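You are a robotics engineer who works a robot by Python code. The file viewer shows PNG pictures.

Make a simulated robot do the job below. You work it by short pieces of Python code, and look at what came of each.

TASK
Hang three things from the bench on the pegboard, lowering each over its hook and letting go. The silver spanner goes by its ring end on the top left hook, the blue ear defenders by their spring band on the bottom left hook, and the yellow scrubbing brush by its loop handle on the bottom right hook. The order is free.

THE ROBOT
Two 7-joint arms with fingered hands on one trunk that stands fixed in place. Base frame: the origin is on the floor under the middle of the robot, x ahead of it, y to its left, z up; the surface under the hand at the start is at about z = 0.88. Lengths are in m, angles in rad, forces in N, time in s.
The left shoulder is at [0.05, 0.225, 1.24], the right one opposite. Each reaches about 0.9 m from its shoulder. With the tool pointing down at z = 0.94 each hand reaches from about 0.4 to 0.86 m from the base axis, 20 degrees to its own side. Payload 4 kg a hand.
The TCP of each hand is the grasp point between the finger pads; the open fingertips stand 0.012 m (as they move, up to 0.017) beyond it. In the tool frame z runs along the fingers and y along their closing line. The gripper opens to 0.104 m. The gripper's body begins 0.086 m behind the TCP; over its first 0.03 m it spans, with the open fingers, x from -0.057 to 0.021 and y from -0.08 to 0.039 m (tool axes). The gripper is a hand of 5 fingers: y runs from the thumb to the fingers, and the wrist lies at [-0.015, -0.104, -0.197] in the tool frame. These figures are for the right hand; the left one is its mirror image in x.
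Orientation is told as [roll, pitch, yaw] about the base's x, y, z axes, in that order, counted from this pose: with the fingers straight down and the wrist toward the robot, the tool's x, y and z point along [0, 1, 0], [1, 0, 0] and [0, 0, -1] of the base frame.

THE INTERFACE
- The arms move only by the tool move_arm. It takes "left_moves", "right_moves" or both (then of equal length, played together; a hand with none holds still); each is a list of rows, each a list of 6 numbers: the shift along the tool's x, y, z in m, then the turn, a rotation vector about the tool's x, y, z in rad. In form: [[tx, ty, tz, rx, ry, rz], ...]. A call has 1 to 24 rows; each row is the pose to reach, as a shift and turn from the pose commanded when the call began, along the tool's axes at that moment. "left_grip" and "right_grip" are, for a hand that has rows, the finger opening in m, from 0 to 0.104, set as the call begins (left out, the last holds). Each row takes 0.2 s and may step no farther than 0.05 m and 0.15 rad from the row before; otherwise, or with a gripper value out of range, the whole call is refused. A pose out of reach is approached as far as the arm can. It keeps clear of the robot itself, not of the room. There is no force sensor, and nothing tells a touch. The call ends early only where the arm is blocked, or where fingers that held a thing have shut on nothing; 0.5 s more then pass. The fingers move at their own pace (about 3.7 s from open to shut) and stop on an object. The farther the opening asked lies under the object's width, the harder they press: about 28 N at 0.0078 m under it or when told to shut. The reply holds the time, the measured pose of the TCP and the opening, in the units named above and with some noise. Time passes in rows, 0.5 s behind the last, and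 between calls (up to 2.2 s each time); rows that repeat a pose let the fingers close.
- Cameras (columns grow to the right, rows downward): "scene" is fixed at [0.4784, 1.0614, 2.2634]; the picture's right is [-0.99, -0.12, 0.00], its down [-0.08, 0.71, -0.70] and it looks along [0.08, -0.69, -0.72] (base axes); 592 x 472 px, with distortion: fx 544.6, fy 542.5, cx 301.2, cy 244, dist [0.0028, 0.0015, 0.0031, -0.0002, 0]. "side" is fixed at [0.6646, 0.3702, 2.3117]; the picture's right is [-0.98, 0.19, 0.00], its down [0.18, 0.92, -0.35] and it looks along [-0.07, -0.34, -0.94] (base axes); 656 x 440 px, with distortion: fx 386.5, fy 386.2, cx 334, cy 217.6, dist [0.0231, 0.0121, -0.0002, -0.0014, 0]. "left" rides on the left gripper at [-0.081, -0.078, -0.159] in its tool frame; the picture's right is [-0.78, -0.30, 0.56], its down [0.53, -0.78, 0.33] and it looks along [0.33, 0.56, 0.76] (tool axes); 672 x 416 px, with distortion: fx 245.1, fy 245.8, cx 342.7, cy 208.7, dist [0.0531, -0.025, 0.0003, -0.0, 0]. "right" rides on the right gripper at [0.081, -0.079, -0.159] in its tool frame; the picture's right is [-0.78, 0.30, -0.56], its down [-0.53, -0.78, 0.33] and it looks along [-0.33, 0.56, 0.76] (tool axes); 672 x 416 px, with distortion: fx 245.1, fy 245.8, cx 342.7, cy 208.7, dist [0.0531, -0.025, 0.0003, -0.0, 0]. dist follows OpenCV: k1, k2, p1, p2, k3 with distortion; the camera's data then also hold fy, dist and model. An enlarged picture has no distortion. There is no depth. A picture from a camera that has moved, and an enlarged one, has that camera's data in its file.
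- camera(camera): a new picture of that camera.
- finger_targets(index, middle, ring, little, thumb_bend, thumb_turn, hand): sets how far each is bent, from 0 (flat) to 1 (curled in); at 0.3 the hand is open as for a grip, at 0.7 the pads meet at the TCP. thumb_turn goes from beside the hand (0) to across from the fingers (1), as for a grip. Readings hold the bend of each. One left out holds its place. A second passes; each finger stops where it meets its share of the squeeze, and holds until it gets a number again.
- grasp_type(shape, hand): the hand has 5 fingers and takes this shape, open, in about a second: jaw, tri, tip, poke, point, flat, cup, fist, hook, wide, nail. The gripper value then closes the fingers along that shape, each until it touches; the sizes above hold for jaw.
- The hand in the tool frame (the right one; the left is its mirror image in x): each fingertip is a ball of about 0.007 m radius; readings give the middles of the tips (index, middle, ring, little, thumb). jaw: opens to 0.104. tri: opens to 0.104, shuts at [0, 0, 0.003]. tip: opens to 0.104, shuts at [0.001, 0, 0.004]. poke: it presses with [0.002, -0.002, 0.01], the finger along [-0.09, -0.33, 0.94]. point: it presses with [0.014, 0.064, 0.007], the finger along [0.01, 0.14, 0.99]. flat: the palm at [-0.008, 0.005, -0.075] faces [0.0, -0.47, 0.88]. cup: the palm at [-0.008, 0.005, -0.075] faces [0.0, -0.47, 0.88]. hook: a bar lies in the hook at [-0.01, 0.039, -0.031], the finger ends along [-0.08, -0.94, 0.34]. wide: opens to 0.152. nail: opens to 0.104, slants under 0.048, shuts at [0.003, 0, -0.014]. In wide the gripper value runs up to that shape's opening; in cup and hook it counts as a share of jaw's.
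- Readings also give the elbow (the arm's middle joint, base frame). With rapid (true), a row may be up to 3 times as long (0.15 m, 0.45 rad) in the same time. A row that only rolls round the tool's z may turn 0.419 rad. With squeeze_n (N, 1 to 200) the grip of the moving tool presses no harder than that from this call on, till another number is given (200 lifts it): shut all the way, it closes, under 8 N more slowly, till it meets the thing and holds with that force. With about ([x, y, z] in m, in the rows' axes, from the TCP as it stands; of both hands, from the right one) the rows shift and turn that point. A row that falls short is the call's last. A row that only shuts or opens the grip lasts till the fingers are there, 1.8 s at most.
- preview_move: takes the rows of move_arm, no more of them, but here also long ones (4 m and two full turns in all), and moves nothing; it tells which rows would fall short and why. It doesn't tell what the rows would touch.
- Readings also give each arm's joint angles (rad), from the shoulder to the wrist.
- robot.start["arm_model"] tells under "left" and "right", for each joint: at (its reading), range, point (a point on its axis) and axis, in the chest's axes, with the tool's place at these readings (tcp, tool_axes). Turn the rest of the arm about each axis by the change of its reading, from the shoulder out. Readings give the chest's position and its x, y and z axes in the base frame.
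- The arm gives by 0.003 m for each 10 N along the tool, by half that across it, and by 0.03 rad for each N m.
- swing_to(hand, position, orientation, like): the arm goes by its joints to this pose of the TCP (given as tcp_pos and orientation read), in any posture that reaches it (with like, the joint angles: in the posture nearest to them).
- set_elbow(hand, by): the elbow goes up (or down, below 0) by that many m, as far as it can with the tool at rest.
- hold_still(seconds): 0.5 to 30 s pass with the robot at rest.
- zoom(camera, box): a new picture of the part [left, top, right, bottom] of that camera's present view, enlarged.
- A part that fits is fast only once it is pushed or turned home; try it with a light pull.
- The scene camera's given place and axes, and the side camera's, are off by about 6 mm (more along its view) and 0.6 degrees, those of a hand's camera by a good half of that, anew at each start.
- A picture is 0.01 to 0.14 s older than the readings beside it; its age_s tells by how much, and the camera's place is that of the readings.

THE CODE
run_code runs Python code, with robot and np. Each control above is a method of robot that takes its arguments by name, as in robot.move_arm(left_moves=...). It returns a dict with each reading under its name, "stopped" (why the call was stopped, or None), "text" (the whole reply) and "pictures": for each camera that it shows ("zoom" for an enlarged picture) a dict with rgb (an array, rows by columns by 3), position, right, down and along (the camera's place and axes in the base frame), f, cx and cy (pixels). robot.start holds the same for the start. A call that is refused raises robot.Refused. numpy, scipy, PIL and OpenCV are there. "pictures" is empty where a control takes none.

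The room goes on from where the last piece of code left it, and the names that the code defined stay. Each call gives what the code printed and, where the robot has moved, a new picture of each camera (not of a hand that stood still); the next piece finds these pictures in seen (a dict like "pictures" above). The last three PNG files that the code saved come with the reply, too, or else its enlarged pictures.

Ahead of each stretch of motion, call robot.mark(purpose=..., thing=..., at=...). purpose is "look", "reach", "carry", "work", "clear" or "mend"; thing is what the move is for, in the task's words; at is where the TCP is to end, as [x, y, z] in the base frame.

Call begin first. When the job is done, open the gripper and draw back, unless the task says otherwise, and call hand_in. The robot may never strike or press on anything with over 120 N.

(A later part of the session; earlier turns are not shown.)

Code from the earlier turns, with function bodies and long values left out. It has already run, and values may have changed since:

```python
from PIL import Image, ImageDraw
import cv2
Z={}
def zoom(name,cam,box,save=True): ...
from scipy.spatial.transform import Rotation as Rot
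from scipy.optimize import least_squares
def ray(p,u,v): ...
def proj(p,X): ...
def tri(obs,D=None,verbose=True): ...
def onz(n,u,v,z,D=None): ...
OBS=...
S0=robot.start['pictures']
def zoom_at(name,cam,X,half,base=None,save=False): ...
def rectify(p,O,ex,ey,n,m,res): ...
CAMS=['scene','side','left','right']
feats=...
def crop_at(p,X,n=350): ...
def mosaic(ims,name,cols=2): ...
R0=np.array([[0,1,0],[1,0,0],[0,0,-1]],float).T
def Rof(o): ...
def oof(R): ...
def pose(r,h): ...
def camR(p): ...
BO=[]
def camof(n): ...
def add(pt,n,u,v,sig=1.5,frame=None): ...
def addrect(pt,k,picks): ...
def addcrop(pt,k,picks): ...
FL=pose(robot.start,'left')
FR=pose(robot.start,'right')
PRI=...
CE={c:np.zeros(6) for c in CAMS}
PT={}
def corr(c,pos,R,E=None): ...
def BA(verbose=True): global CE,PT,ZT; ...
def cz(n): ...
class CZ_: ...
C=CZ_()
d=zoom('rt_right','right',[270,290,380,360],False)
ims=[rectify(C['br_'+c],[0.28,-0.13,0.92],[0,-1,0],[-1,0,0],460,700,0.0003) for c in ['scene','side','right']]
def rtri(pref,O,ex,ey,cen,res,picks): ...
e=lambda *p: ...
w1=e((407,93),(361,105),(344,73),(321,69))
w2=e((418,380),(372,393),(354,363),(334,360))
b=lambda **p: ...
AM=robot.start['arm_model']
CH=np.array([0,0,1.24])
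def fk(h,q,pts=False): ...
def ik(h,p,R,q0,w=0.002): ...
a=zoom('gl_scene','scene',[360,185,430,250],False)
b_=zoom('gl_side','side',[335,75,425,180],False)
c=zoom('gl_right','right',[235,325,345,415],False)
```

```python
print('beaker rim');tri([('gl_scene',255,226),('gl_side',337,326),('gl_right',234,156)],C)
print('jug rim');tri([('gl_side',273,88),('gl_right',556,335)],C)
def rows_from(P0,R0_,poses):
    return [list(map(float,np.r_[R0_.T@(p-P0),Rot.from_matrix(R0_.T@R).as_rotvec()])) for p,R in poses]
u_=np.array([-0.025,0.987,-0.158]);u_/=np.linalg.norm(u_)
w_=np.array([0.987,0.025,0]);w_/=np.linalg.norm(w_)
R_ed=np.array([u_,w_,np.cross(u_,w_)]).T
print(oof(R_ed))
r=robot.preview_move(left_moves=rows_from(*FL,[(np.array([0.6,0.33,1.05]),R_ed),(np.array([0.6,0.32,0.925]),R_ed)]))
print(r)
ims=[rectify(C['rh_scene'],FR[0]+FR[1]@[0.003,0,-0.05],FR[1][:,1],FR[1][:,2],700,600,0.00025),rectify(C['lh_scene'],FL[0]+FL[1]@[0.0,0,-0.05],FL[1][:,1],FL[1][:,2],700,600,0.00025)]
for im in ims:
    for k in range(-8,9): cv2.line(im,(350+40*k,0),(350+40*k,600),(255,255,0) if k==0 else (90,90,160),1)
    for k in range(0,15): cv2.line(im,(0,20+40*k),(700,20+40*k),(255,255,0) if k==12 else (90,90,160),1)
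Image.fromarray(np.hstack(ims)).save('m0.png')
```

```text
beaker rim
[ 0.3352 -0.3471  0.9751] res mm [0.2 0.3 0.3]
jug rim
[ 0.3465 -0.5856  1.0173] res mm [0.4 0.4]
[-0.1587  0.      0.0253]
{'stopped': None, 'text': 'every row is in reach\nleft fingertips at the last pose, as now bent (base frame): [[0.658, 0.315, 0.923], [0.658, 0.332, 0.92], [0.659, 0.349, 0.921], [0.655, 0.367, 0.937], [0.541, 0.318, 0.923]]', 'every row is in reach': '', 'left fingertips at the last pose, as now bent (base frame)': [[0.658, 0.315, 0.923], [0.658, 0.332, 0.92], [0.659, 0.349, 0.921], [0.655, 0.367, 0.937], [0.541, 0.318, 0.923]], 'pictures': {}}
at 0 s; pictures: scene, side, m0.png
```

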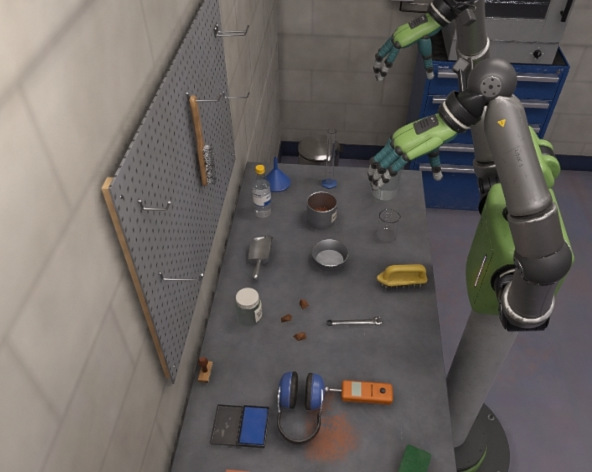

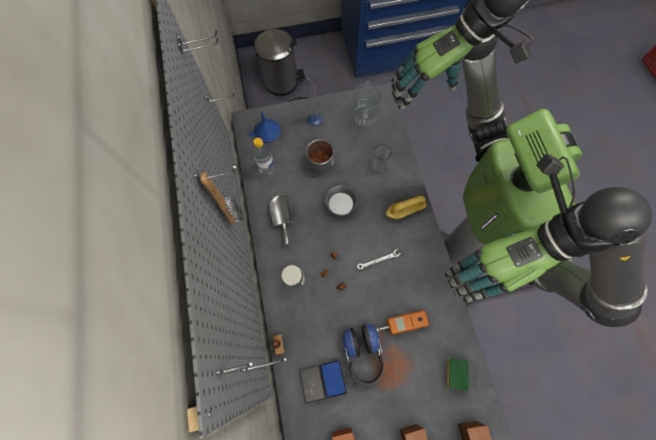

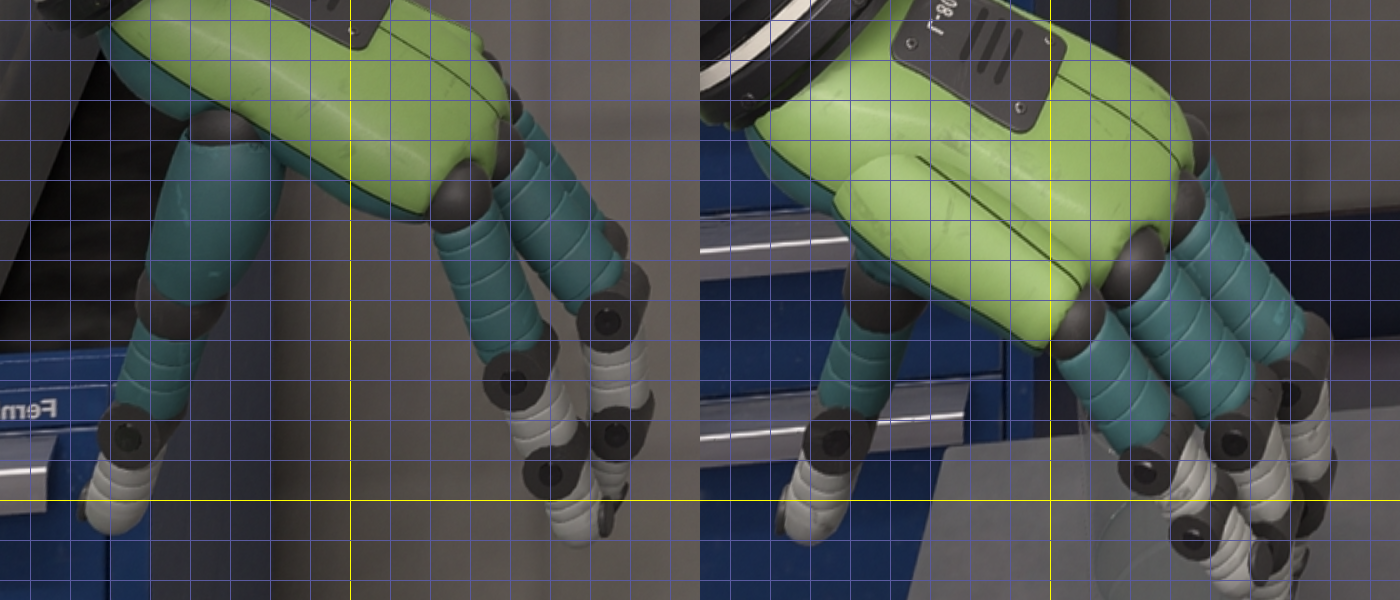

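```python
def rot(ax,deg): 
    ax=np.array(ax,float);return Rot.from_rotvec(ax/np.linalg.norm(ax)*np.radians(deg)).as_matrix()
d=PT['sTL']-PT['sTR'];BY=np.array([d[0],d[1],0]);BY/=np.linalg.norm(BY);BZ=np.array([0,0,1.]);BX=np.cross(BY,BZ)
RB=np.array([BX,BY,BZ]).T;print(BX)
for h in '123':
    print(h,[RB.T@(PT[f'h{h}_{k}']-PT['sTL']) for k in('tip','bend','root')])
SH={'left':np.array([0.05,0.225,1.24]),'right':np.array([0.05,-0.225,1.24])}
WR={'left':np.array([0.015,-0.104,-0.197]),'right':np.array([-0.015,-0.104,-0.197])}
def wd(h,p,R): return np.linalg.norm(p+R@WR[h]-SH[h])
q=np.zeros(7);
for q4 in (0.035,0.12,0.3,0.5): q[3]=q4;print(q4,np.linalg.norm(fk('left',q,True)[2][5]-SH['left']))
R_up=np.array([BZ,-BY,BX]).T
qn=np.array([0.6,0.6,0,1.4,0,0,0])
def show(h,p,R,q0):
    q,e=ik(h,np.array(p),R,q0);print(np.round(q,2),'err %.4f'%e,'elbow',fk(h,q,True)[2][3],'wd %.3f'%wd(h,np.array(p),R));return q
q=np.array(AM['left']['at'])
for s in np.linspace(0.2,1,5): q=show('left',FL[0]*(1-s)+s*np.array([0.6,0.32,0.93]),R_ed,q)
from scipy.spatial.transform import Slerp
sl=Slerp([0,1],Rot.from_matrix([R_ed,R_up]))
for s in np.linspace(0.25,1,4): q=show('left',np.array([0.6,0.32,0.93])*(1-s)+s*np.array([0.81,0.31,1.26]),sl(s).as_matrix(),q)
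print('spanner reach: rows a, cols roll')
for L in (0.085,0.11):
  for a in (0,15,30,40,50,60):
    out=[]
    for ro in (0,15,30,45,60,75,90):
        R=rot(BY,a)@rot(BX,-ro)@R_up
        ring=PT['h1_tip']+[0,0,0.01] if a>=30 else PT['h1_bend']+0.025*BX
        out.append(wd('left',ring-R@[L,0,-0.01],R))
    print(L,a,np.round(out,3))
```

```text
[ 0.9993  0.0367 -0.    ]
1 [array([-0.057 , -0.0566, -0.0584]), array([-0.0492, -0.057 , -0.0763]), array([-0.0042, -0.0569, -0.079 ])]
2 [array([-0.092 , -0.0564, -0.259 ]), array([-0.0837, -0.0564, -0.2771]), array([-0.0046, -0.0565, -0.2824])]
3 [array([-0.0819, -0.7917, -0.2599]), array([-0.0737, -0.7911, -0.278 ]), array([-0.0044, -0.792 , -0.2824])]
0.035 0.6805703219713031
0.12 0.6811502943240939
0.3 0.6783227506477422
0.5 0.6687494762400021
[ 2.82  0.87 -1.91  1.48  2.03 -1.68  0.71] err 0.0000 elbow [0.1317 0.4798 1.4666] wd 0.529
[ 2.69  1.07 -2.01  1.82  1.86 -1.43  0.8 ] err 0.0000 elbow [0.1378 0.5242 1.4003] wd 0.449
[ 2.48  1.18 -2.15  1.97  1.62 -1.15  0.85] err 0.0000 elbow [0.1497 0.5424 1.3507] wd 0.409
[ 2.19  1.16 -2.26  1.93  1.35 -0.83  0.94] err 0.0000 elbow [0.1836 0.539  1.3203] wd 0.421
[ 1.83  1.01 -2.28  1.7   1.12 -0.52  1.09] err 0.0000 elbow [0.2447 0.5141 1.2779] wd 0.481
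[ 1.9   1.   -2.21  1.75  0.7  -0.56  1.  ] err 0.0000 elbow [0.2447 0.5116 1.2936] wd 0.467
[ 1.92  0.99 -2.15  1.71  0.35 -0.45  0.83] err 0.0000 elbow [0.2461 0.5093 1.3001] wd 0.477
[ 1.81  0.99 -1.94  1.54 -0.03 -0.17  0.64] err 0.0000 elbow [0.2536 0.5071 1.2832] wd 0.516
[ 1.65  0.88 -1.6   1.17 -0.11  0.32  0.15] err 0.0000 elbow [0.2875 0.4822 1.2586] wd 0.589
spanner reach: rows a, cols roll
0.085 0 [0.693 0.678 0.665 0.655 0.649 0.648 0.652]
0.085 15 [0.705 0.683 0.665 0.652 0.645 0.646 0.654]
0.085 30 [0.721 0.694 0.671 0.656 0.649 0.651 0.663]
0.085 40 [0.747 0.718 0.695 0.679 0.672 0.675 0.687]
0.085 50 [0.777 0.748 0.724 0.708 0.701 0.704 0.717]
0.085 60 [0.809 0.78  0.757 0.742 0.735 0.738 0.751]
0.11 0 [0.684 0.668 0.655 0.646 0.643 0.644 0.651]
0.11 15 [0.689 0.666 0.648 0.638 0.635 0.64  0.654]
0.11 30 [0.699 0.671 0.65  0.637 0.635 0.644 0.662]
0.11 40 [0.723 0.694 0.672 0.659 0.657 0.667 0.687]
0.11 50 [0.753 0.723 0.7   0.688 0.686 0.696 0.717]
0.11 60 [0.785 0.756 0.734 0.722 0.721 0.731 0.751]
at 0 s; pictures: none, as the robot has not moved
```

```python
from scipy.interpolate import PchipInterpolator
from scipy.spatial.transform import RotationSpline
CMD={'left':(FL[0].copy(),FL[1].copy()),'right':(FR[0].copy(),FR[1].copy())}
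LAST={}
def plan(start,wps,v=0.046,w=0.135,ramp=2,blend=True,about=None):
    ab=np.zeros(3) if about is None else np.array(about)
    W=[start]+list(wps);P=np.array([np.array(x[0])+x[1]@ab for x in W]);Rs=Rot.from_matrix([x[1] for x in W])
    seg=[max(np.linalg.norm(P[i+1]-P[i])/v,(Rs[i+1]*Rs[i].inv()).magnitude()/w,1e-3) for i in range(len(W)-1)]
    T=np.r_[0,np.cumsum(seg)];tt=np.linspace(0,T[-1],600)
    fp=PchipInterpolator(T,P) if blend else (lambda t:np.array([np.interp(t,T,P[:,k]) for k in range(3)]).T)
    fr=Slerp(T,Rs)
    RR=fr(tt);pp=fp(tt);pt=pp-RR.apply(ab)
    ds=np.maximum.reduce([np.linalg.norm(np.diff(pp,axis=0),axis=1)/v,np.linalg.norm(np.diff(pt,axis=0),axis=1)/0.046,(RR[1:]*RR[:-1].inv()).magnitude()/w])+1e-9
    S=np.r_[0,np.cumsum(ds)]
    n=1
    while True:
        k=np.arange(n);sp=np.minimum(1,np.minimum(k+1,n-k)/(ramp+1))
        if sp.sum()>=S[-1]:break
        n+=1
    ts=np.clip(np.interp(np.cumsum(sp)/sp.sum()*S[-1],S,tt),0,T[-1])
    return [(p-R@ab,R) for p,R in zip(fp(ts),fr(ts).as_matrix())]
def report(h,r):
    p,R=pose(r,h);LAST[h]=r
    print('t',r['t'],'stopped',r['stopped'],'| tcp',p,'dp mm',np.round(1000*(p-CMD[h][0]),1),'dr',np.round(Rot.from_matrix(R@CMD[h][1].T).as_rotvec(),4),'gap',r[h+'_finger_gap'])
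    print('  q',r[h+'_joint angles'],'elbow',r[h+'_elbow'],'bend',r[h+'_bend']);print('  tips',r[h+'_fingertips'])
def play(h,poses,grip=None,**kw):
    for i in range(0,len(poses),24):
        ch=poses[i:i+24];a={h+'_moves':rows_from(*CMD[h],ch)}
        if grip is not None and i==0:a[h+'_grip']=grip
        r=robot.move_arm(**a,**kw);CMD[h]=ch[-1];report(h,r)
        if r['stopped']: print(r['text']);break
    return r
def prev(h,poses):
    k=max(1,int(np.ceil(len(poses)/23)));ps=poses[k-1::k]+[poses[-1]]
    print(len(poses),'rows;',robot.preview_move(**{h+'_moves':rows_from(*CMD[h],ps)})['text'])
n_=R_ed[:,2]
ED_C=np.array([0.5627,0.3255,0.9195])
cupC=ED_C+0.0368*w_
pre=cupC-0.008*u_-0.075*n_+0.002*w_
ps=plan(CMD['left'],[(pre,R_ed)]);prev('left',ps)
robot.mark(purpose='reach',thing='blue ear defenders',at=[float(x) for x in cupC])
r=play('left',ps,grip=0.064)
```

```text
17 rows; every row is in reach
left fingertips at the last pose, as now bent (base frame): [[0.659, 0.326, 0.993], [0.66, 0.342, 0.989], [0.66, 0.36, 0.991], [0.657, 0.377, 1.007], [0.542, 0.329, 0.993]]
t 3.9 stopped None | tcp [0.5988 0.3295 0.9943] dp mm [-2.6 -0.9 -0.5] dr [0.0016 0.004  0.0047] gap 0.0657
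  q [1.899, 1.093, -2.157, 1.73, 1.286, -0.681, 0.892] elbow [0.222, 0.5286, 1.2871] bend [0.45, 0.46, 0.45, 0.45, 0.44, 0.99]
  tips [[-0.0062, 0.0397, 0.0046], [0.0107, 0.0404, 0.0042], [0.027, 0.0403, 0.0002], [0.0418, 0.0418, -0.0125], [0.0002, -0.0404, 0.0036]]
at 4 s; pictures: scene, left, side
```

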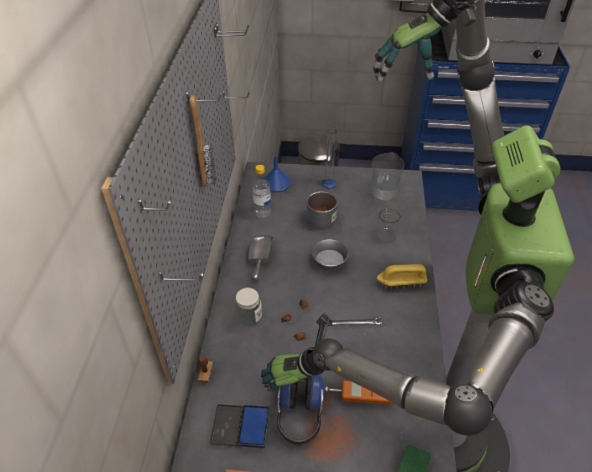

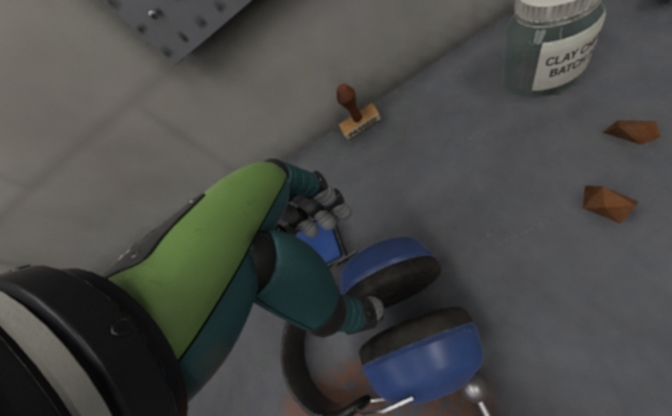

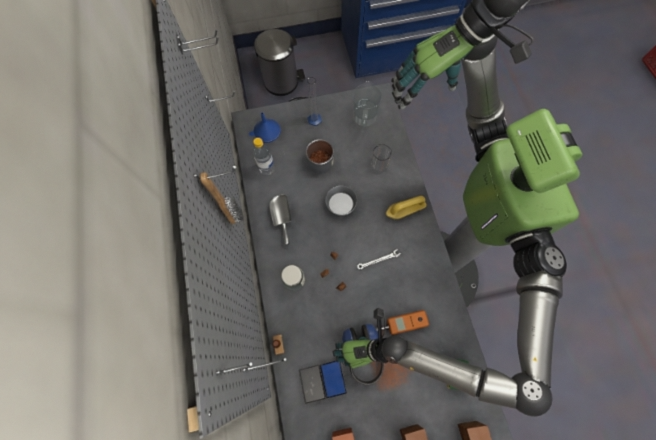

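```python
RD={}
def zoom(name,cam,box,save=False):
    r=robot.zoom(camera=cam,box=[int(x) for x in box])
    p=r['pictures']['zoom']; Z[name]=p;RD[name]=r
    if save: Image.fromarray(p['rgb']).save(name+'.png')
    return p
a=zoom('a1_scene','scene',[255,340,335,405]);b_=zoom('a1_side','side',[320,325,400,380])
c=zoom('a1_left','left',[360,335,500,416]);d=zoom('a2_left','left',[550,110,672,230])
mosaic([x['rgb'] for x in (a,b_,c,d)],'m0')
a=zoom('a3_left','left',[110,0,220,70]);b_=zoom('a4_left','left',[300,275,410,345]);c=zoom('a5_left','left',[270,170,380,240]);d=zoom('a6_left','left',[440,120,560,250])
mosaic([x['rgb'] for x in (a,b_,c,d)],'m1')
print({k:v for k,v in RD['a1_left'].items() if k!='pictures'})
for n in ['a1_left','a2_left','a3_left','a4_left']: print(Z[n]['position'],Z[n]['along'])
print(seen['left']['position'])
```

```text
{'stopped': None, 'text': '4.92 times; it has an f, cx and cy of its own', '4.92 times; it has an f, cx and cy of its own': ''}
[0.5246 0.2734 1.1644] [ 0.5473  0.227  -0.8056]
[0.5246 0.2734 1.1644] [ 0.5473  0.227  -0.8056]
[0.5246 0.2734 1.1644] [ 0.5473  0.227  -0.8056]
[0.5246 0.2734 1.1644] [ 0.5473  0.227  -0.8056]
[0.5246 0.2734 1.1644]
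at 4 s; pictures: m0.png, m1.png
```

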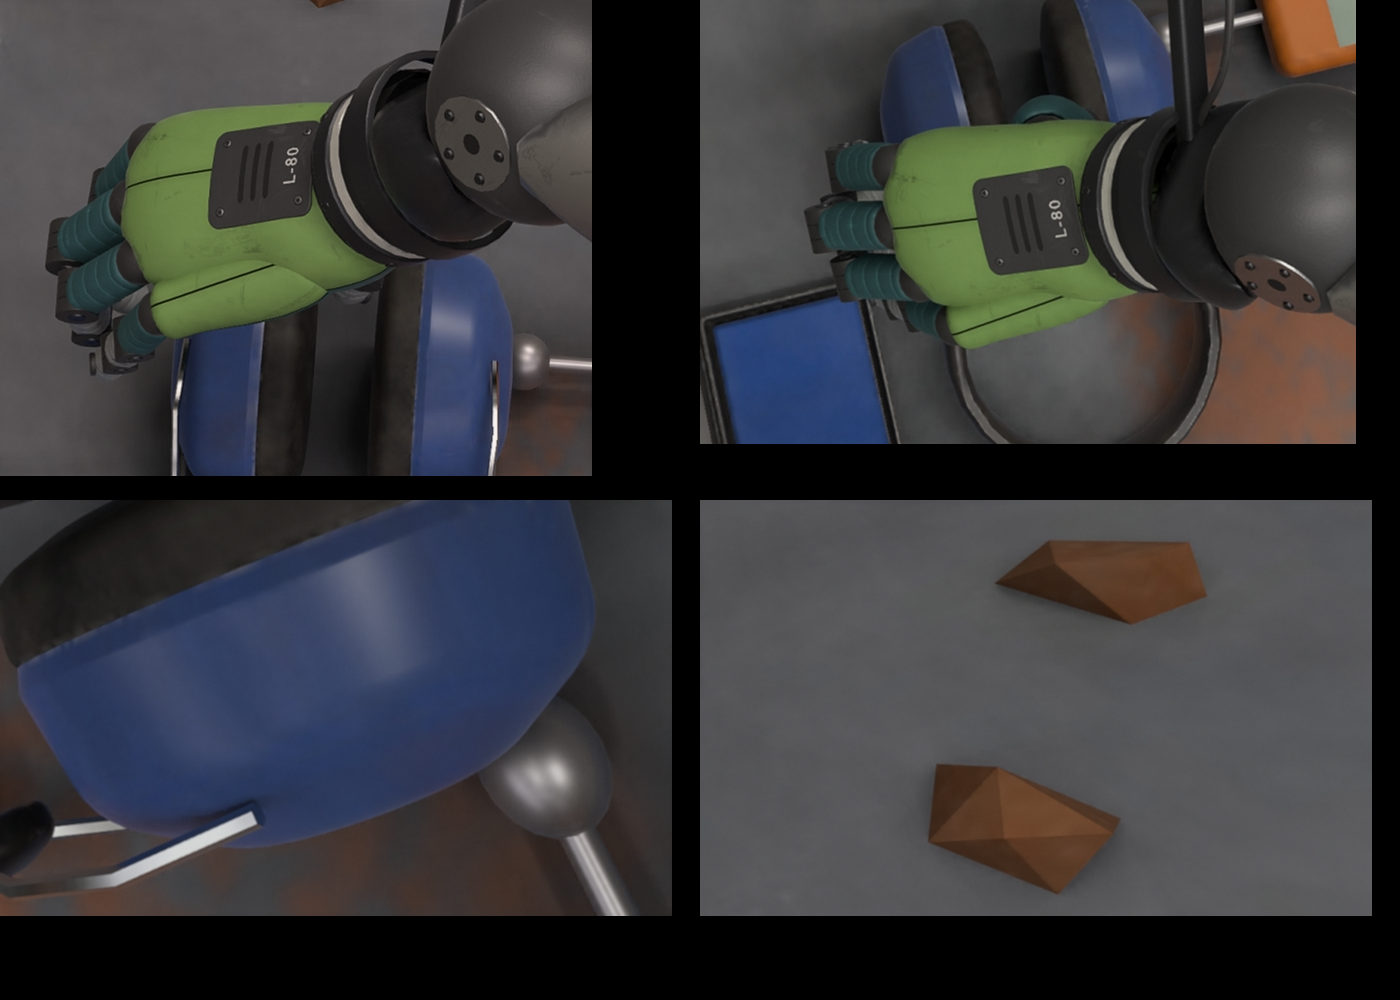

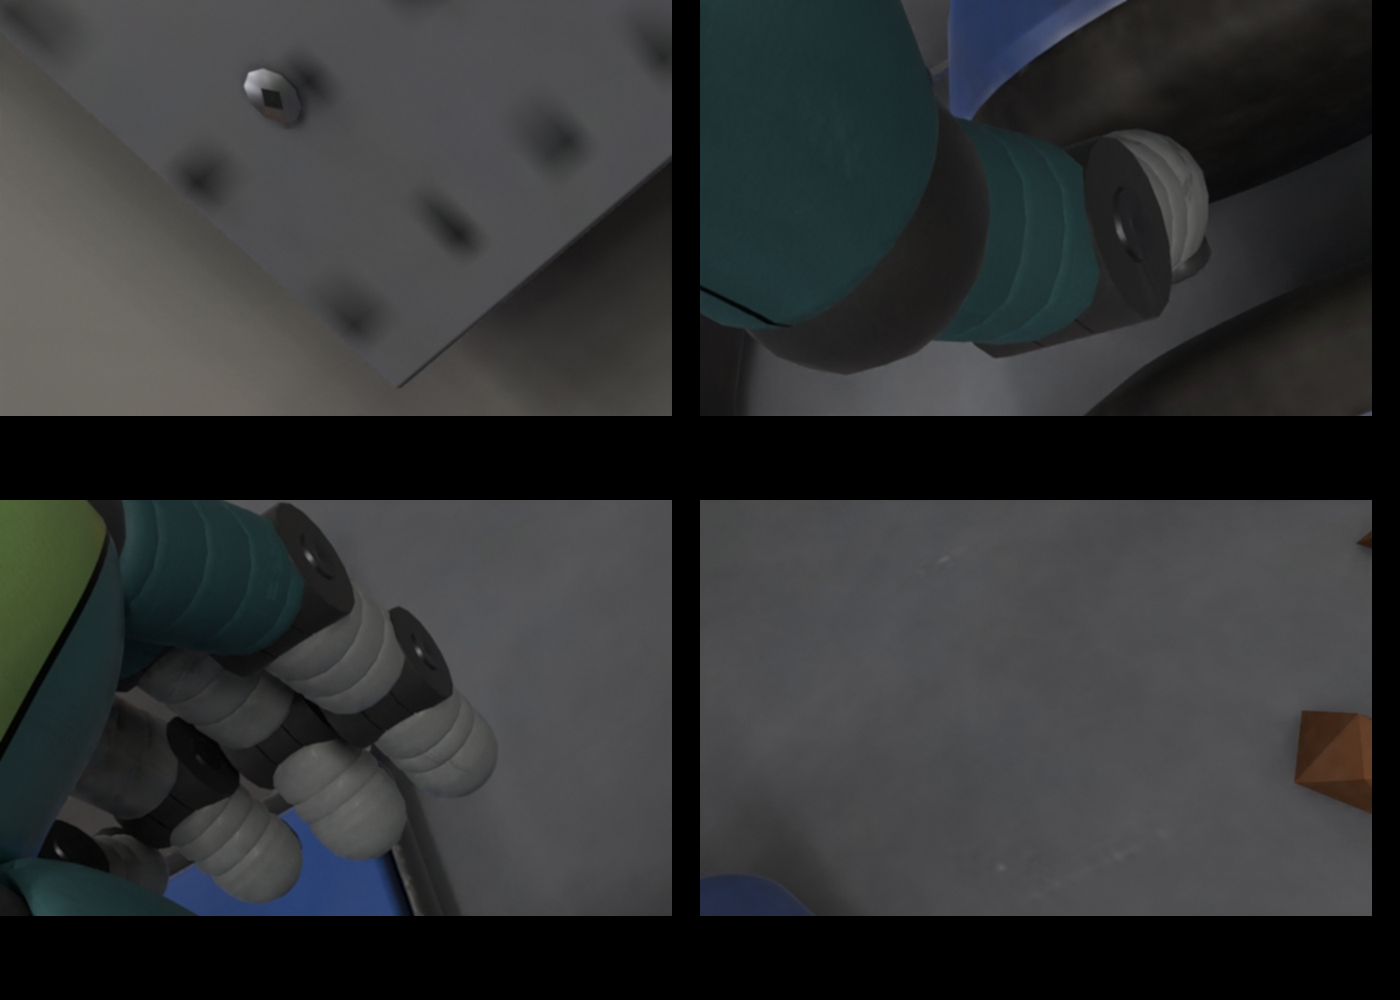

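```python
MOUNT={h:(F[1].T@(S0[h]['position']-F[0]),F[1].T@camR(S0[h])) for h,F in (('left',FL),('right',FR))}
def toolpose(p,h):
    R=camR(p)@MOUNT[h][1].T;return np.array(p['position'])-R@MOUNT[h][0],R
F1=toolpose(Z['a1_left'],'left');print(F1[0],F1[0]-CMD['left'][0],Rot.from_matrix(F1[1]@CMD['left'][1].T).as_rotvec())
print(fk('left',LAST['left']['left_joint angles'])[0])
BO[:]=[o for o in BO if not(o[0]=='Ls1' and o[1]=='scene')]
for k,(a,b) in {'Ls1':((227,143),(285,192)),'Ls2':((220,212),(299,261)),'Ls3':((308,132),(361,181)),'Ls4':((302,201),(375,251))}.items():
    add(k,'a1_scene',*a,2.5,F1);add(k,'a1_side',*b,2.5,F1)
add('sBL','a3_left',272,99,4)
def addr(pt,picks,sig=1.5):
    for c,q in zip(CAMS,picks):
        X=np.array([0.56,0.34,0.92])+0.0004*((q[0]-350)*np.array([0,-1,0])+(q[1]-250)*np.array([-1,0,0]))
        add(pt,'ed_'+c,*proj(C['ed_'+c],X),sig)
addr('w2',[(418,380),(372,393),(354,363),(334,360)],2);add('w2','a1_left',259,315,4)
addr('T_dot',[(592,144),(644,160),(656,166),(680,170)]);add('T_dot','a6_left',301,368,2)
for k,uv,X in [('Lidx1',(452,252),[-0.006,0.0395,0.004]),('Lmid1',(355,310),[0.011,0.0397,0.004]),('Lring1',(258,358),[0.0275,0.04,0.0])]:
    PRI[k]=(X,0.001);add(k,'a5_left',*uv,6,F1)
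BA(['h','w','T','ring','Ls'])
def ontool(n,u,v,F,ax,val):
    o,d=ray(C[n],u,v);o=F[1].T@(o-F[0]);d=F[1].T@d;return o+d*(val-o[ax])/d[ax]
for x in(-0.007,-0.008,-0.009): print(x,'IP now',ontool('a4_left',428,225,F1,0,x),'IP open',ontool('lt_left',395,165,FL,0,x))
print('thumb mcp',ontool('a4_left',150,225,F1,0,0),ontool('lt_left',140,80,FL,0,0))
```

```text
[0.5998 0.3312 0.9947] [-0.0016  0.0008 -0.0001] [0.0027 0.0016 0.0017]
[0.5999 0.3311 0.9946]
rms 0.774323597591603 ZT 0.879554773864177 0.0012999038553031836
big T_dot side [-10.6779   2.8217]
scene [-0.0008 -0.0005 -0.0054 -0.0062 -0.0003 -0.0029]
side [-0.0022 -0.0003  0.0014 -0.0009 -0.0015 -0.0068]
left [-0.0028  0.0012  0.0059  0.002  -0.0038  0.0005]
right [-0.0011  0.0026 -0.0013 -0.0005 -0.0005 -0.0099]
Ls1 [ 0.0012  0.0006 -0.116 ] [0.0005 0.0008 0.001 ]
Ls2 [ 0.0255  0.     -0.1148] [0.0005 0.0007 0.0009]
Ls3 [ 0.0011 -0.0273 -0.1292] [0.0004 0.0007 0.0009]
Ls4 [ 0.0256 -0.0265 -0.1305] [0.0004 0.0007 0.0009]
T_dot [0.606  0.22   0.8796] [0.0008 0.0006 0.0013]
T_scratch [0.3976 0.0904 0.8795] [0.0008 0.0006 0.0013]
T_sp [0.1992 0.5406 0.8796] [0.001  0.0008 0.0013]
T_spots [ 0.1889 -0.0436  0.8796] [0.0008 0.0008 0.0013]
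h1_bend [0.8148 0.3482 1.583 ] [0.0011 0.0009 0.001 ]
h1_root [0.8598 0.3499 1.5803] [0.0011 0.0009 0.001 ]
h1_tip [0.8069 0.3482 1.6009] [0.0008 0.0007 0.0008]
h2_bend [0.78   0.3476 1.3818] [0.0012 0.0009 0.0014]
h2_root [0.8593 0.3504 1.3765] [0.0013 0.001  0.0014]
h2_tip [0.7717 0.3472 1.3999] [0.0008 0.0006 0.0009]
h3_bend [ 0.8171 -0.3873  1.3813] [0.0016 0.0041 0.0041]
h3_root [ 0.8865 -0.3856  1.3768] [0.0018 0.0042 0.0042]
h3_tip [ 0.8089 -0.3882  1.3994] [0.0011 0.0022 0.0022]
hd [ 0.7985 -0.3777  1.603 ] [0.0011 0.001  0.0009]
hd2 [ 0.7994 -0.3995  1.6029] [0.0011 0.0011 0.001 ]
hm [ 0.796  -0.0333  1.6025] [0.0009 0.0006 0.0009]
ring [0.5068 0.0646 0.8877] [0.0009 0.0007 0.0018]
w2 [0.5074 0.3327 0.9522] [0.0007 0.0006 0.0016]
-0.007 IP now [-0.007  -0.0446 -0.0142] IP open [-0.007  -0.0522 -0.0124]
-0.008 IP now [-0.008  -0.045  -0.0162] IP open [-0.008  -0.0525 -0.0145]
-0.009 IP now [-0.009  -0.0454 -0.0183] IP open [-0.009  -0.0528 -0.0165]
thumb mcp [ 0.     -0.0424 -0.0493] [ 0.     -0.0407 -0.0462]
at 4 s; pictures: none, as the robot has not moved
```

```python
BO[:]=[o for o in BO if not(o[0]=='T_dot' and o[1]=='side')]
BA(['w'])
ED_C=np.array([0.5627,0.3255,0.9195])+PT['w2']-w2;print(ED_C)
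CMD['left']=F1
R_g=rot(u_,12)@R_ed;print(R_g[:,2])
TH=np.array([0,-0.0398,0.0035])
tp=lambda h,dw=0.0005: (ED_C-0.007*u_-h*n_+dw*w_-R_g@TH,R_g)
ps=plan(CMD['left'],[tp(0.05),tp(0.015)],v=0.009,w=0.07,ramp=1,about=TH);print(len(ps))
robot.mark(purpose='reach',thing='blue ear defenders',at=[float(x) for x in tp(0.015)[0]])
r=play('left',ps)
a=zoom('b1_left','left',[270,170,470,370]);b_=zoom('b1_scene','scene',[255,355,335,420])
mosaic([x['rgb'] for x in (a,b_)],'m0')
```

```text
rms 0.3635037221117516 ZT 0.8791098202772623 0.0012954090856634561
scene [-0.0006 -0.0005 -0.0053 -0.0062 -0.0003 -0.0028]
side [-0.0022 -0.0002  0.0016 -0.0007 -0.0015 -0.0069]
left [-0.0029  0.0011  0.006   0.0018 -0.0036  0.0004]
right [-0.0012  0.0027 -0.0012 -0.0005 -0.0006 -0.0099]
w2 [0.5074 0.3328 0.9521] [0.0007 0.0006 0.0016]
[0.563  0.3264 0.9178]
[-0.2039 -0.1598 -0.9659]
8
t 5.9 stopped None | tcp [0.6061 0.3222 0.9291] dp mm [2.8 0.1 0.2] dr [-0.0057 -0.0007  0.0024] gap 0.0657
  q [1.742, 0.948, -2.128, 1.506, 1.576, -0.71, 0.644] elbow [0.2691, 0.4983, 1.2681] bend [0.45, 0.46, 0.45, 0.45, 0.44, 0.99]
  tips [[-0.0062, 0.0397, 0.0046], [0.0107, 0.0404, 0.0042], [0.027, 0.0403, 0.0002], [0.0418, 0.0418, -0.0125], [0.0002, -0.0404, 0.0036]]
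at 6 s; pictures: scene, left, side, m0.png
```

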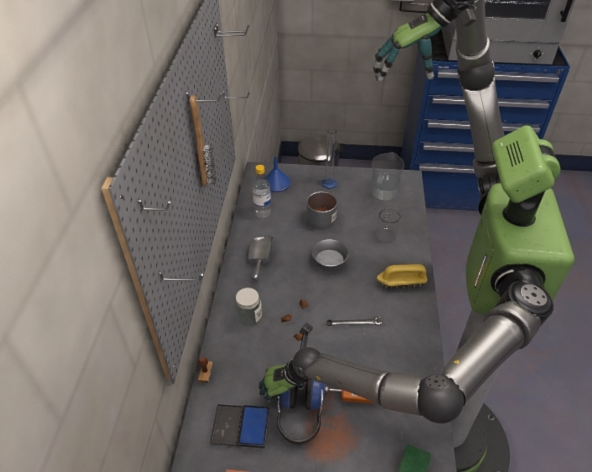

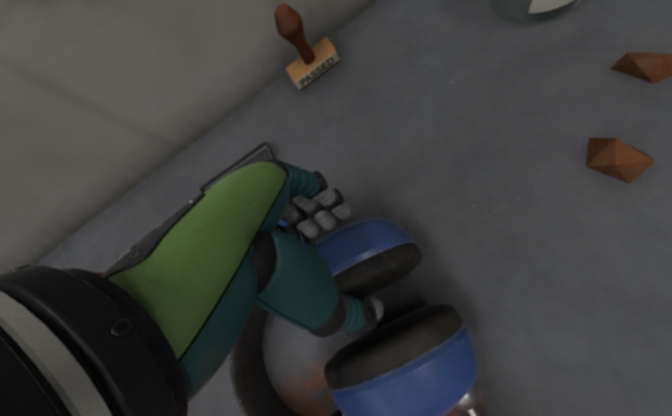

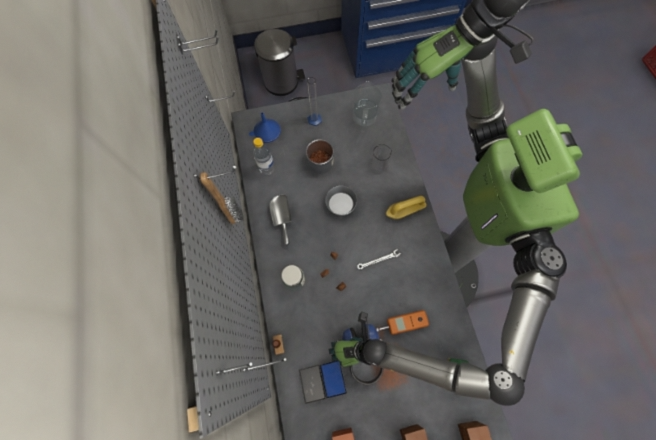

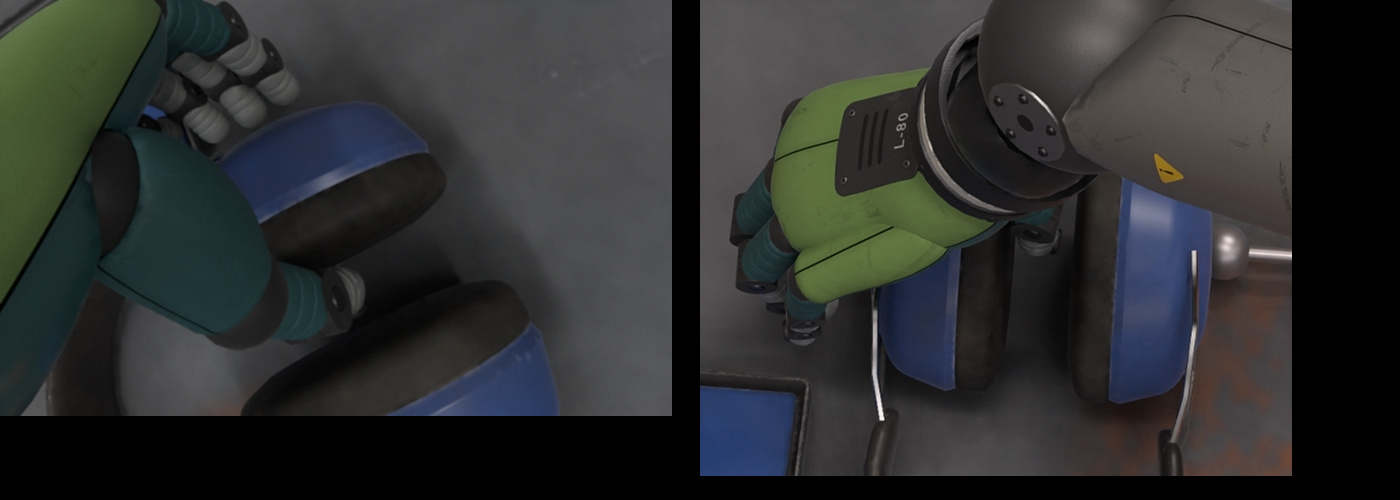

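```python
print(toolpose(seen['left'],'left')[0])
CMD['left']=(CMD['left'][0]+[0.0016,-0.0008,0.0001],Rot.from_rotvec([-0.0027,-0.0016,-0.0017]).as_matrix()@CMD['left'][1])
p0,Rg=CMD['left']
ps=[(p0-w_*d,Rg) for d in(0.002,0.004,0.005,0.005,0.005)]
r=play('left',ps,grip=0.0)
a=zoom('c1_left','left',[270,170,500,400]);b_=zoom('c1_scene','scene',[250,355,360,445])
FG=toolpose(a,'left')
robot.mark(purpose='carry',thing='blue ear defenders',at=[0.81,0.31,1.25])
if 0.04<r['left_finger_gap']<0.062:
    ps=plan(CMD['left'],[(CMD['left'][0]+[0.004,0,0.06],Rg)],v=0.02,ramp=2)
    r=play('left',ps)
c=zoom('c2_left','left',[270,170,500,400]);d=zoom('c2_scene','scene',[250,340,360,430])
mosaic([x['rgb'] for x in (a,b_,c,d)],'m0')
```

```text
[0.6056 0.3226 0.9295]
t 7.4 stopped None | tcp [0.5993 0.3217 0.9289] dp mm [-0.6  0.5 -0.1] dr [-0.0021 -0.0011  0.0019] gap 0.0445
  q [1.747, 0.963, -2.131, 1.534, 1.553, -0.709, 0.667] elbow [0.2633, 0.5026, 1.2669] bend [0.52, 0.53, 0.54, 0.46, 0.54, 1.0]
  tips [[-0.006, 0.0301, 0.0041], [0.0111, 0.0304, 0.0038], [0.0279, 0.0284, -0.0005], [0.0423, 0.0413, -0.011], [-0.0013, -0.0313, 0.0029]]
t 8.9 stopped None | tcp [0.6033 0.3214 0.9895] dp mm [-0.6  0.2  0.5] dr [-0.004  -0.0031  0.0023] gap 0.0413
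  q [1.857, 0.983, -2.103, 1.557, 1.618, -0.827, 0.63] elbow [0.2515, 0.5087, 1.2873] bend [0.53, 0.53, 0.54, 0.46, 0.55, 1.0]
  tips [[-0.006, 0.0301, 0.0041], [0.0111, 0.0304, 0.0038], [0.0274, 0.0292, 0.0002], [0.043, 0.0408, -0.0116], [-0.0013, -0.0313, 0.0029]]
at 9 s; pictures: scene, left, side, m0.png
```

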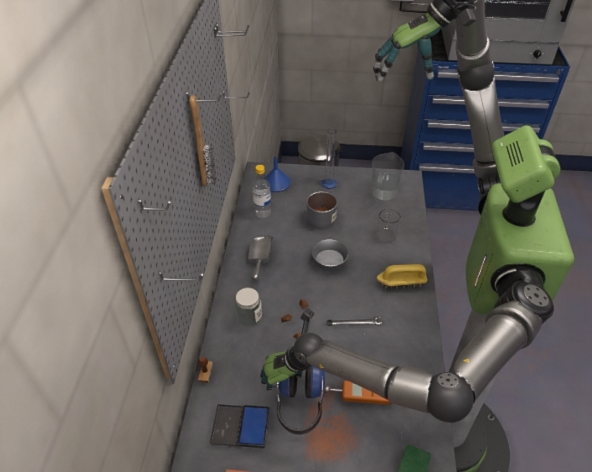

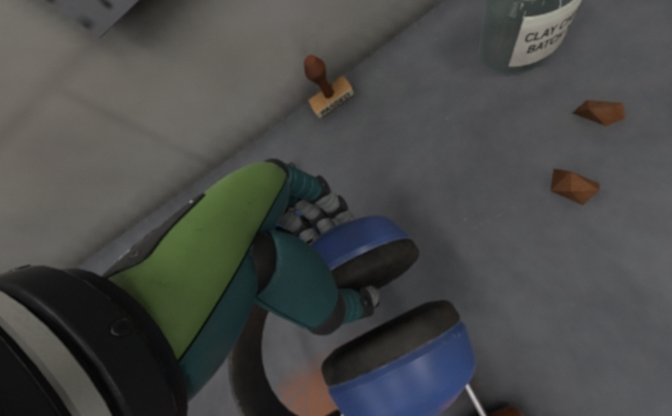

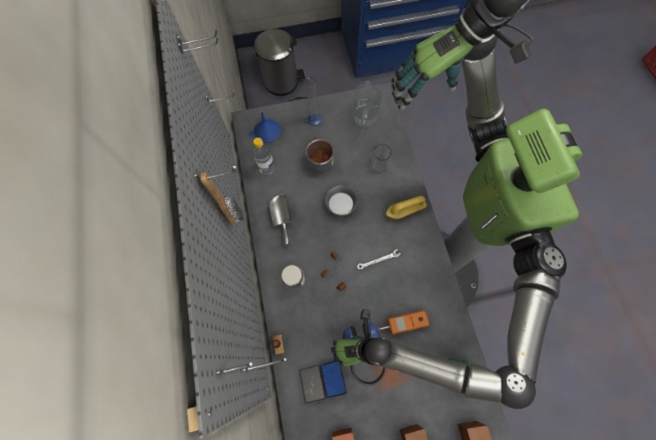

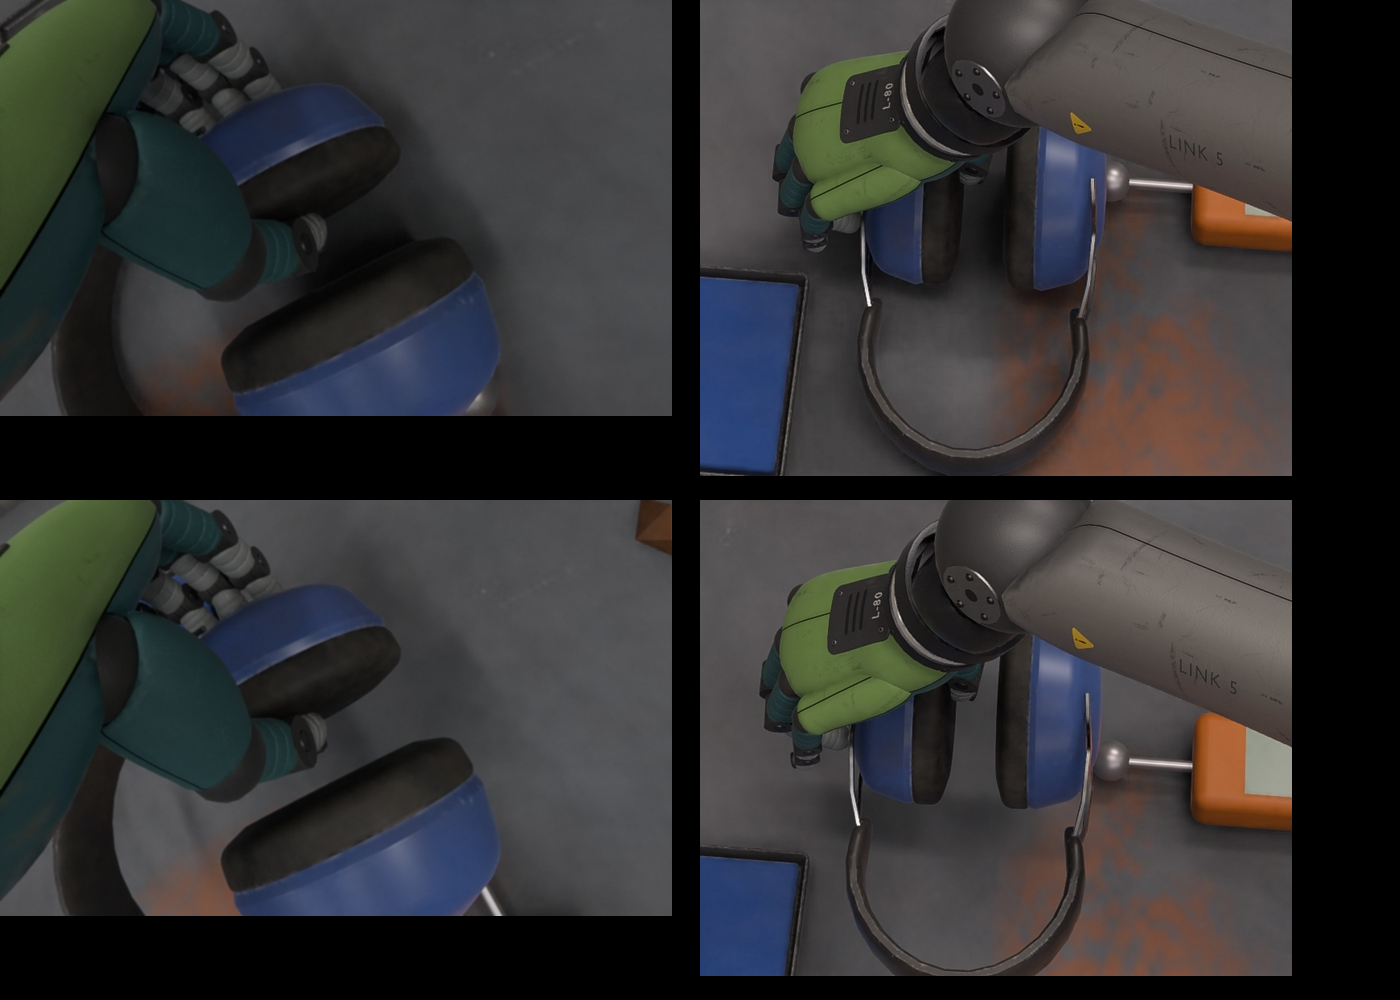

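```python
apex0=ED_C+0.1355*u_;print(apex0)
AP=FG[1].T@(apex0-FG[0]);RO=FG[1].T@R_ed
Rh=R_up@RO.T
tip2=PT['h2_tip']
edp=lambda dx,dz:(tip2+dx*BX+dz*BZ-Rh@AP,Rh)
ps=plan(CMD['left'],[edp(-0.05,0.022)],v=0.03,w=0.13,ramp=3);prev('left',ps)
print(np.array([np.r_[p,p+R@AP] for p,R in ps[::3]]))
robot.mark(purpose='carry',thing='blue ear defenders',at=[float(x) for x in edp(0.043,-0.014)[0]])
r=play('left',ps)
a=zoom('d1_scene','scene',[150,240,290,380]);b_=zoom('d1_side','side',[240,310,360,400]);c=zoom('d1_left','left',[0,100,400,416])
mosaic([x['rgb'] for x in (a,b_,c)],'m0')
```

```text
[0.5596 0.4602 0.8963]
20 rows; every row is in reach
left fingertips at the last pose, as now bent (base frame): [[0.724, 0.281, 1.274], [0.724, 0.281, 1.291], [0.72, 0.281, 1.307], [0.712, 0.267, 1.323], [0.709, 0.34, 1.279]]
[[0.6055 0.321  0.9933 0.5686 0.4601 0.9641]
 [0.62   0.3194 1.0318 0.6076 0.4654 1.0242]
 [0.6394 0.3172 1.0831 0.6538 0.4606 1.111 ]
 [0.6587 0.315  1.1345 0.6896 0.4424 1.2004]
 [0.6781 0.3128 1.1858 0.7127 0.4134 1.287 ]
 [0.6974 0.3106 1.2372 0.7226 0.3773 1.3655]
 [0.7119 0.309  1.2757 0.722  0.3486 1.4167]]
t 13.5 stopped None | tcp [0.7128 0.309  1.2805] dp mm [-0.8  0.2  0.5] dr [-0.0045 -0.0001  0.0016] gap 0.0413
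  q [2.007, 1.105, -1.972, 1.735, 0.003, -0.188, 0.192] elbow [0.2108, 0.5291, 1.3054] bend [0.53, 0.53, 0.54, 0.46, 0.55, 1.0]
  tips [[-0.0058, 0.0295, 0.0046], [0.0112, 0.0289, 0.0043], [0.0284, 0.0284, 0.0001], [0.043, 0.0408, -0.0116], [-0.0013, -0.0313, 0.0029]]
at 14 s; pictures: scene, left, side, m0.png
```

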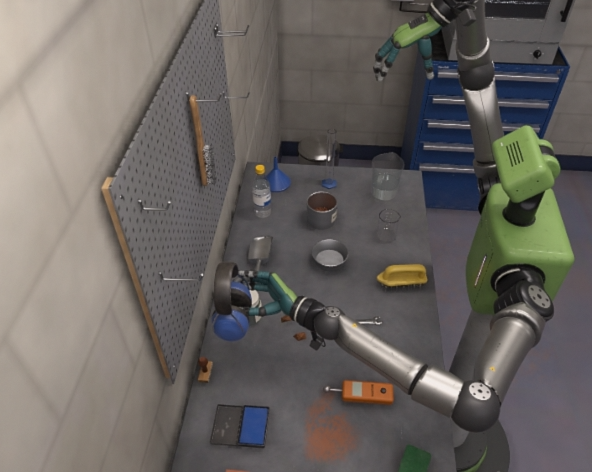

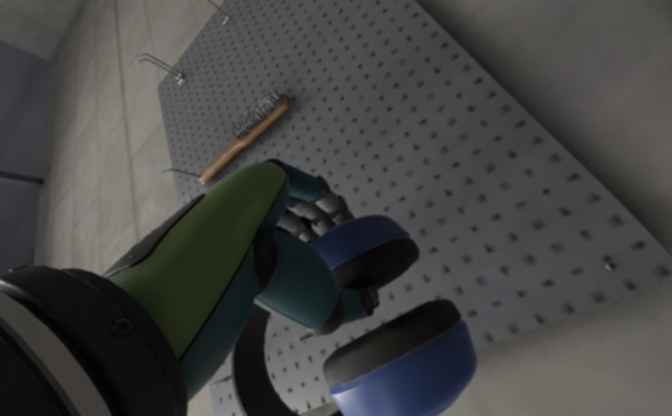

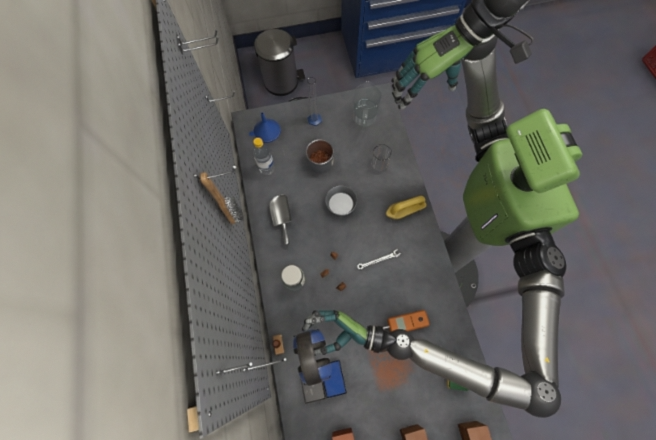

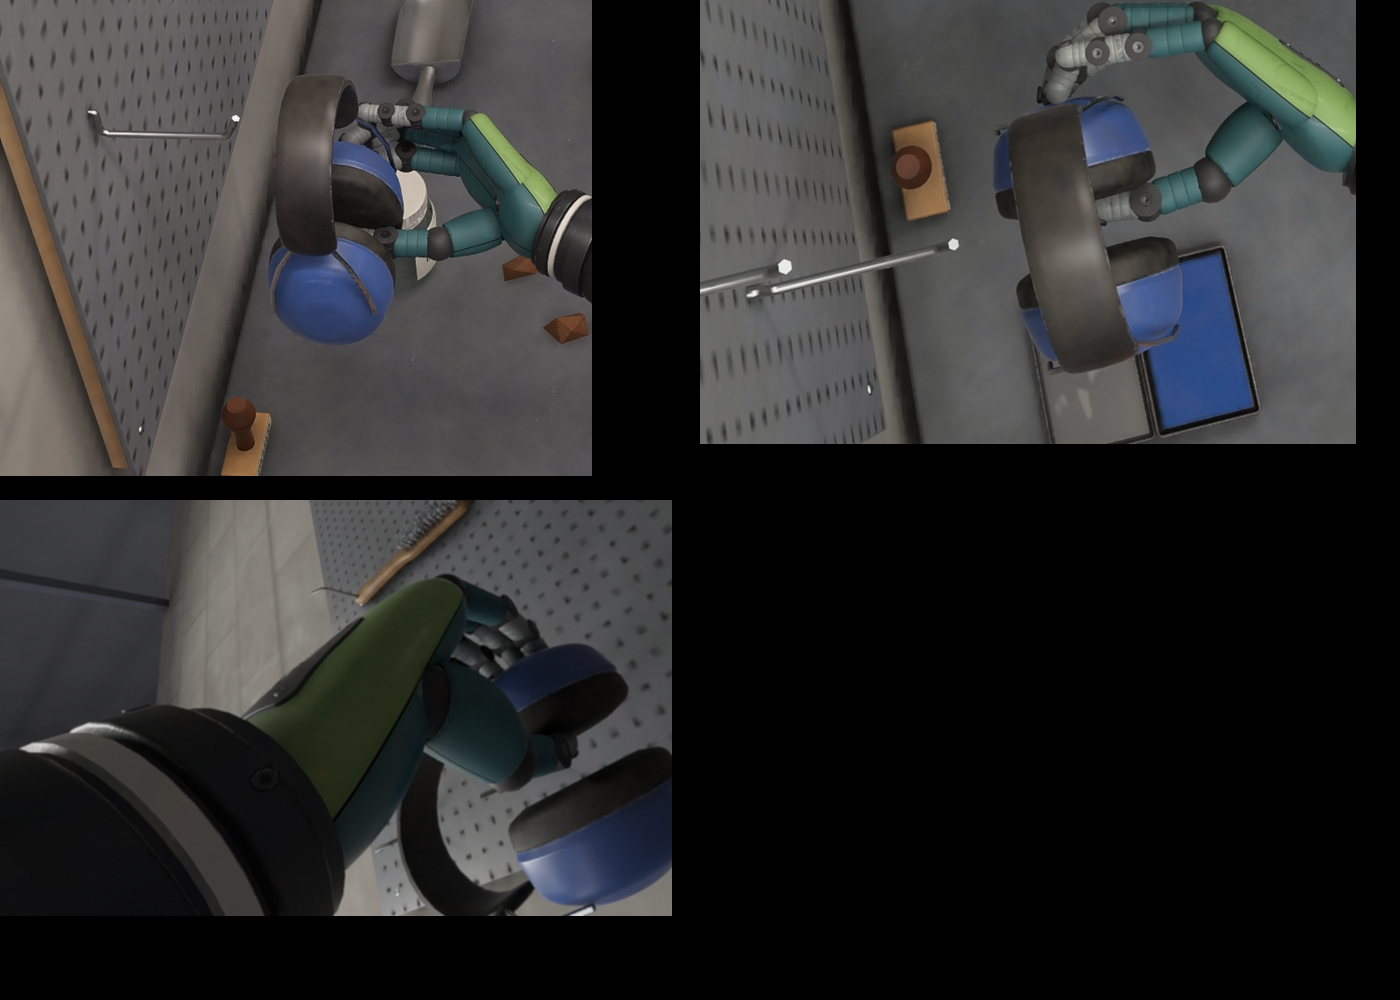

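```python
F2=toolpose(seen['left'],'left')
def ed_now(X,F): return F[0]+F[1]@(FG[1].T@(np.array(X)-FG[0]))
sh=PT['w2']-w2
tri([('d1_scene',375,311),('d1_side',476,327)],C);print('pred',ed_now(PT['w2'],F2))
tri([('d1_scene',393,167),('d1_side',424,103)],C);print('pred',ed_now(w1+sh,F2))
def over(n,pts,col=(255,0,0),rad=2,im=None):
    im=Z[n]['rgb'].copy() if im is None else im
    for X in pts:
        u,v=proj(C[n],X);cv2.circle(im,(int(round(u*8)),int(round(v*8))),int(rad*8),col,-1,cv2.LINE_AA,3)
    return im
# band's upper edge from the first side picture
edge=[]
for q in[(190,117),(130,128),(85,160),(55,205),(45,253),(58,305),(90,348),(135,377),(185,385)]:
    X=np.array([0.56,0.34,0.92])+0.0004*((q[0]-350)*np.array([0,-1,0])+(q[1]-250)*np.array([-1,0,0]))+sh
    o=C['ed_side']['position'];d=X-o
    X=o+d*((ED_C-0.0175*n_-o)@n_)/(d@n_);edge+=[X,X+0.035*n_]
print('apex edge in object frame',R_ed.T@(edge[8]-ED_C))
zoom('d2_left','left',[205,300,365,416])
ims=[over(n,[ed_now(X,F2) for X in edge]+[PT['h2_tip'],PT['h2_root'],PT['sTL']]) for n in('d1_scene','d1_side','d2_left')]
mosaic(ims,'m0')
ims=[]
for k in['sBL','sBR','hd','hm','sTL']:
    p=zoom_at(f'd{k}_left','left',PT[k],35,base=seen['left']);ims.append(crop_at(p,PT[k]));print(k,proj(C[f'd{k}_left'],PT[k])-p['org'])
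mosaic(ims,'m1',3)
```

```text
[0.6817 0.4031 1.2888] res mm [0.3 0.3]
pred [0.6857 0.4013 1.2892]
[0.6887 0.2947 1.3007] res mm [0.5 0.5]
pred [0.6896 0.2894 1.2909]
apex edge in object frame [ 0.1358 -0.0008 -0.0175]
sBL [245.0935 179.6525]
Traceback (most recent call last):
  File "code24", line 24, in <module>
    p=zoom_at(f'd{k}_left','left',PT[k],35,base=seen['left']);ims.append(crop_at(p,PT[k]));print(k,proj(C[f'd{k}_left'],PT[k])-p['org'])
                                                                         ~~~~~~~^^^^^^^^^
  File "code12", line 3, in crop_at
    u,v=proj(p,X); u=int(round(u));v=int(round(v))
        ~~~~^^^^^
  File "code9", line 13, in proj
    d=np.array(X,float)-p['position']; z=d@p['along']
                        ~^^^^^^^^^^^^
TypeError: 'NoneType' object is not subscriptable
at 14 s; pictures: m0.png
```

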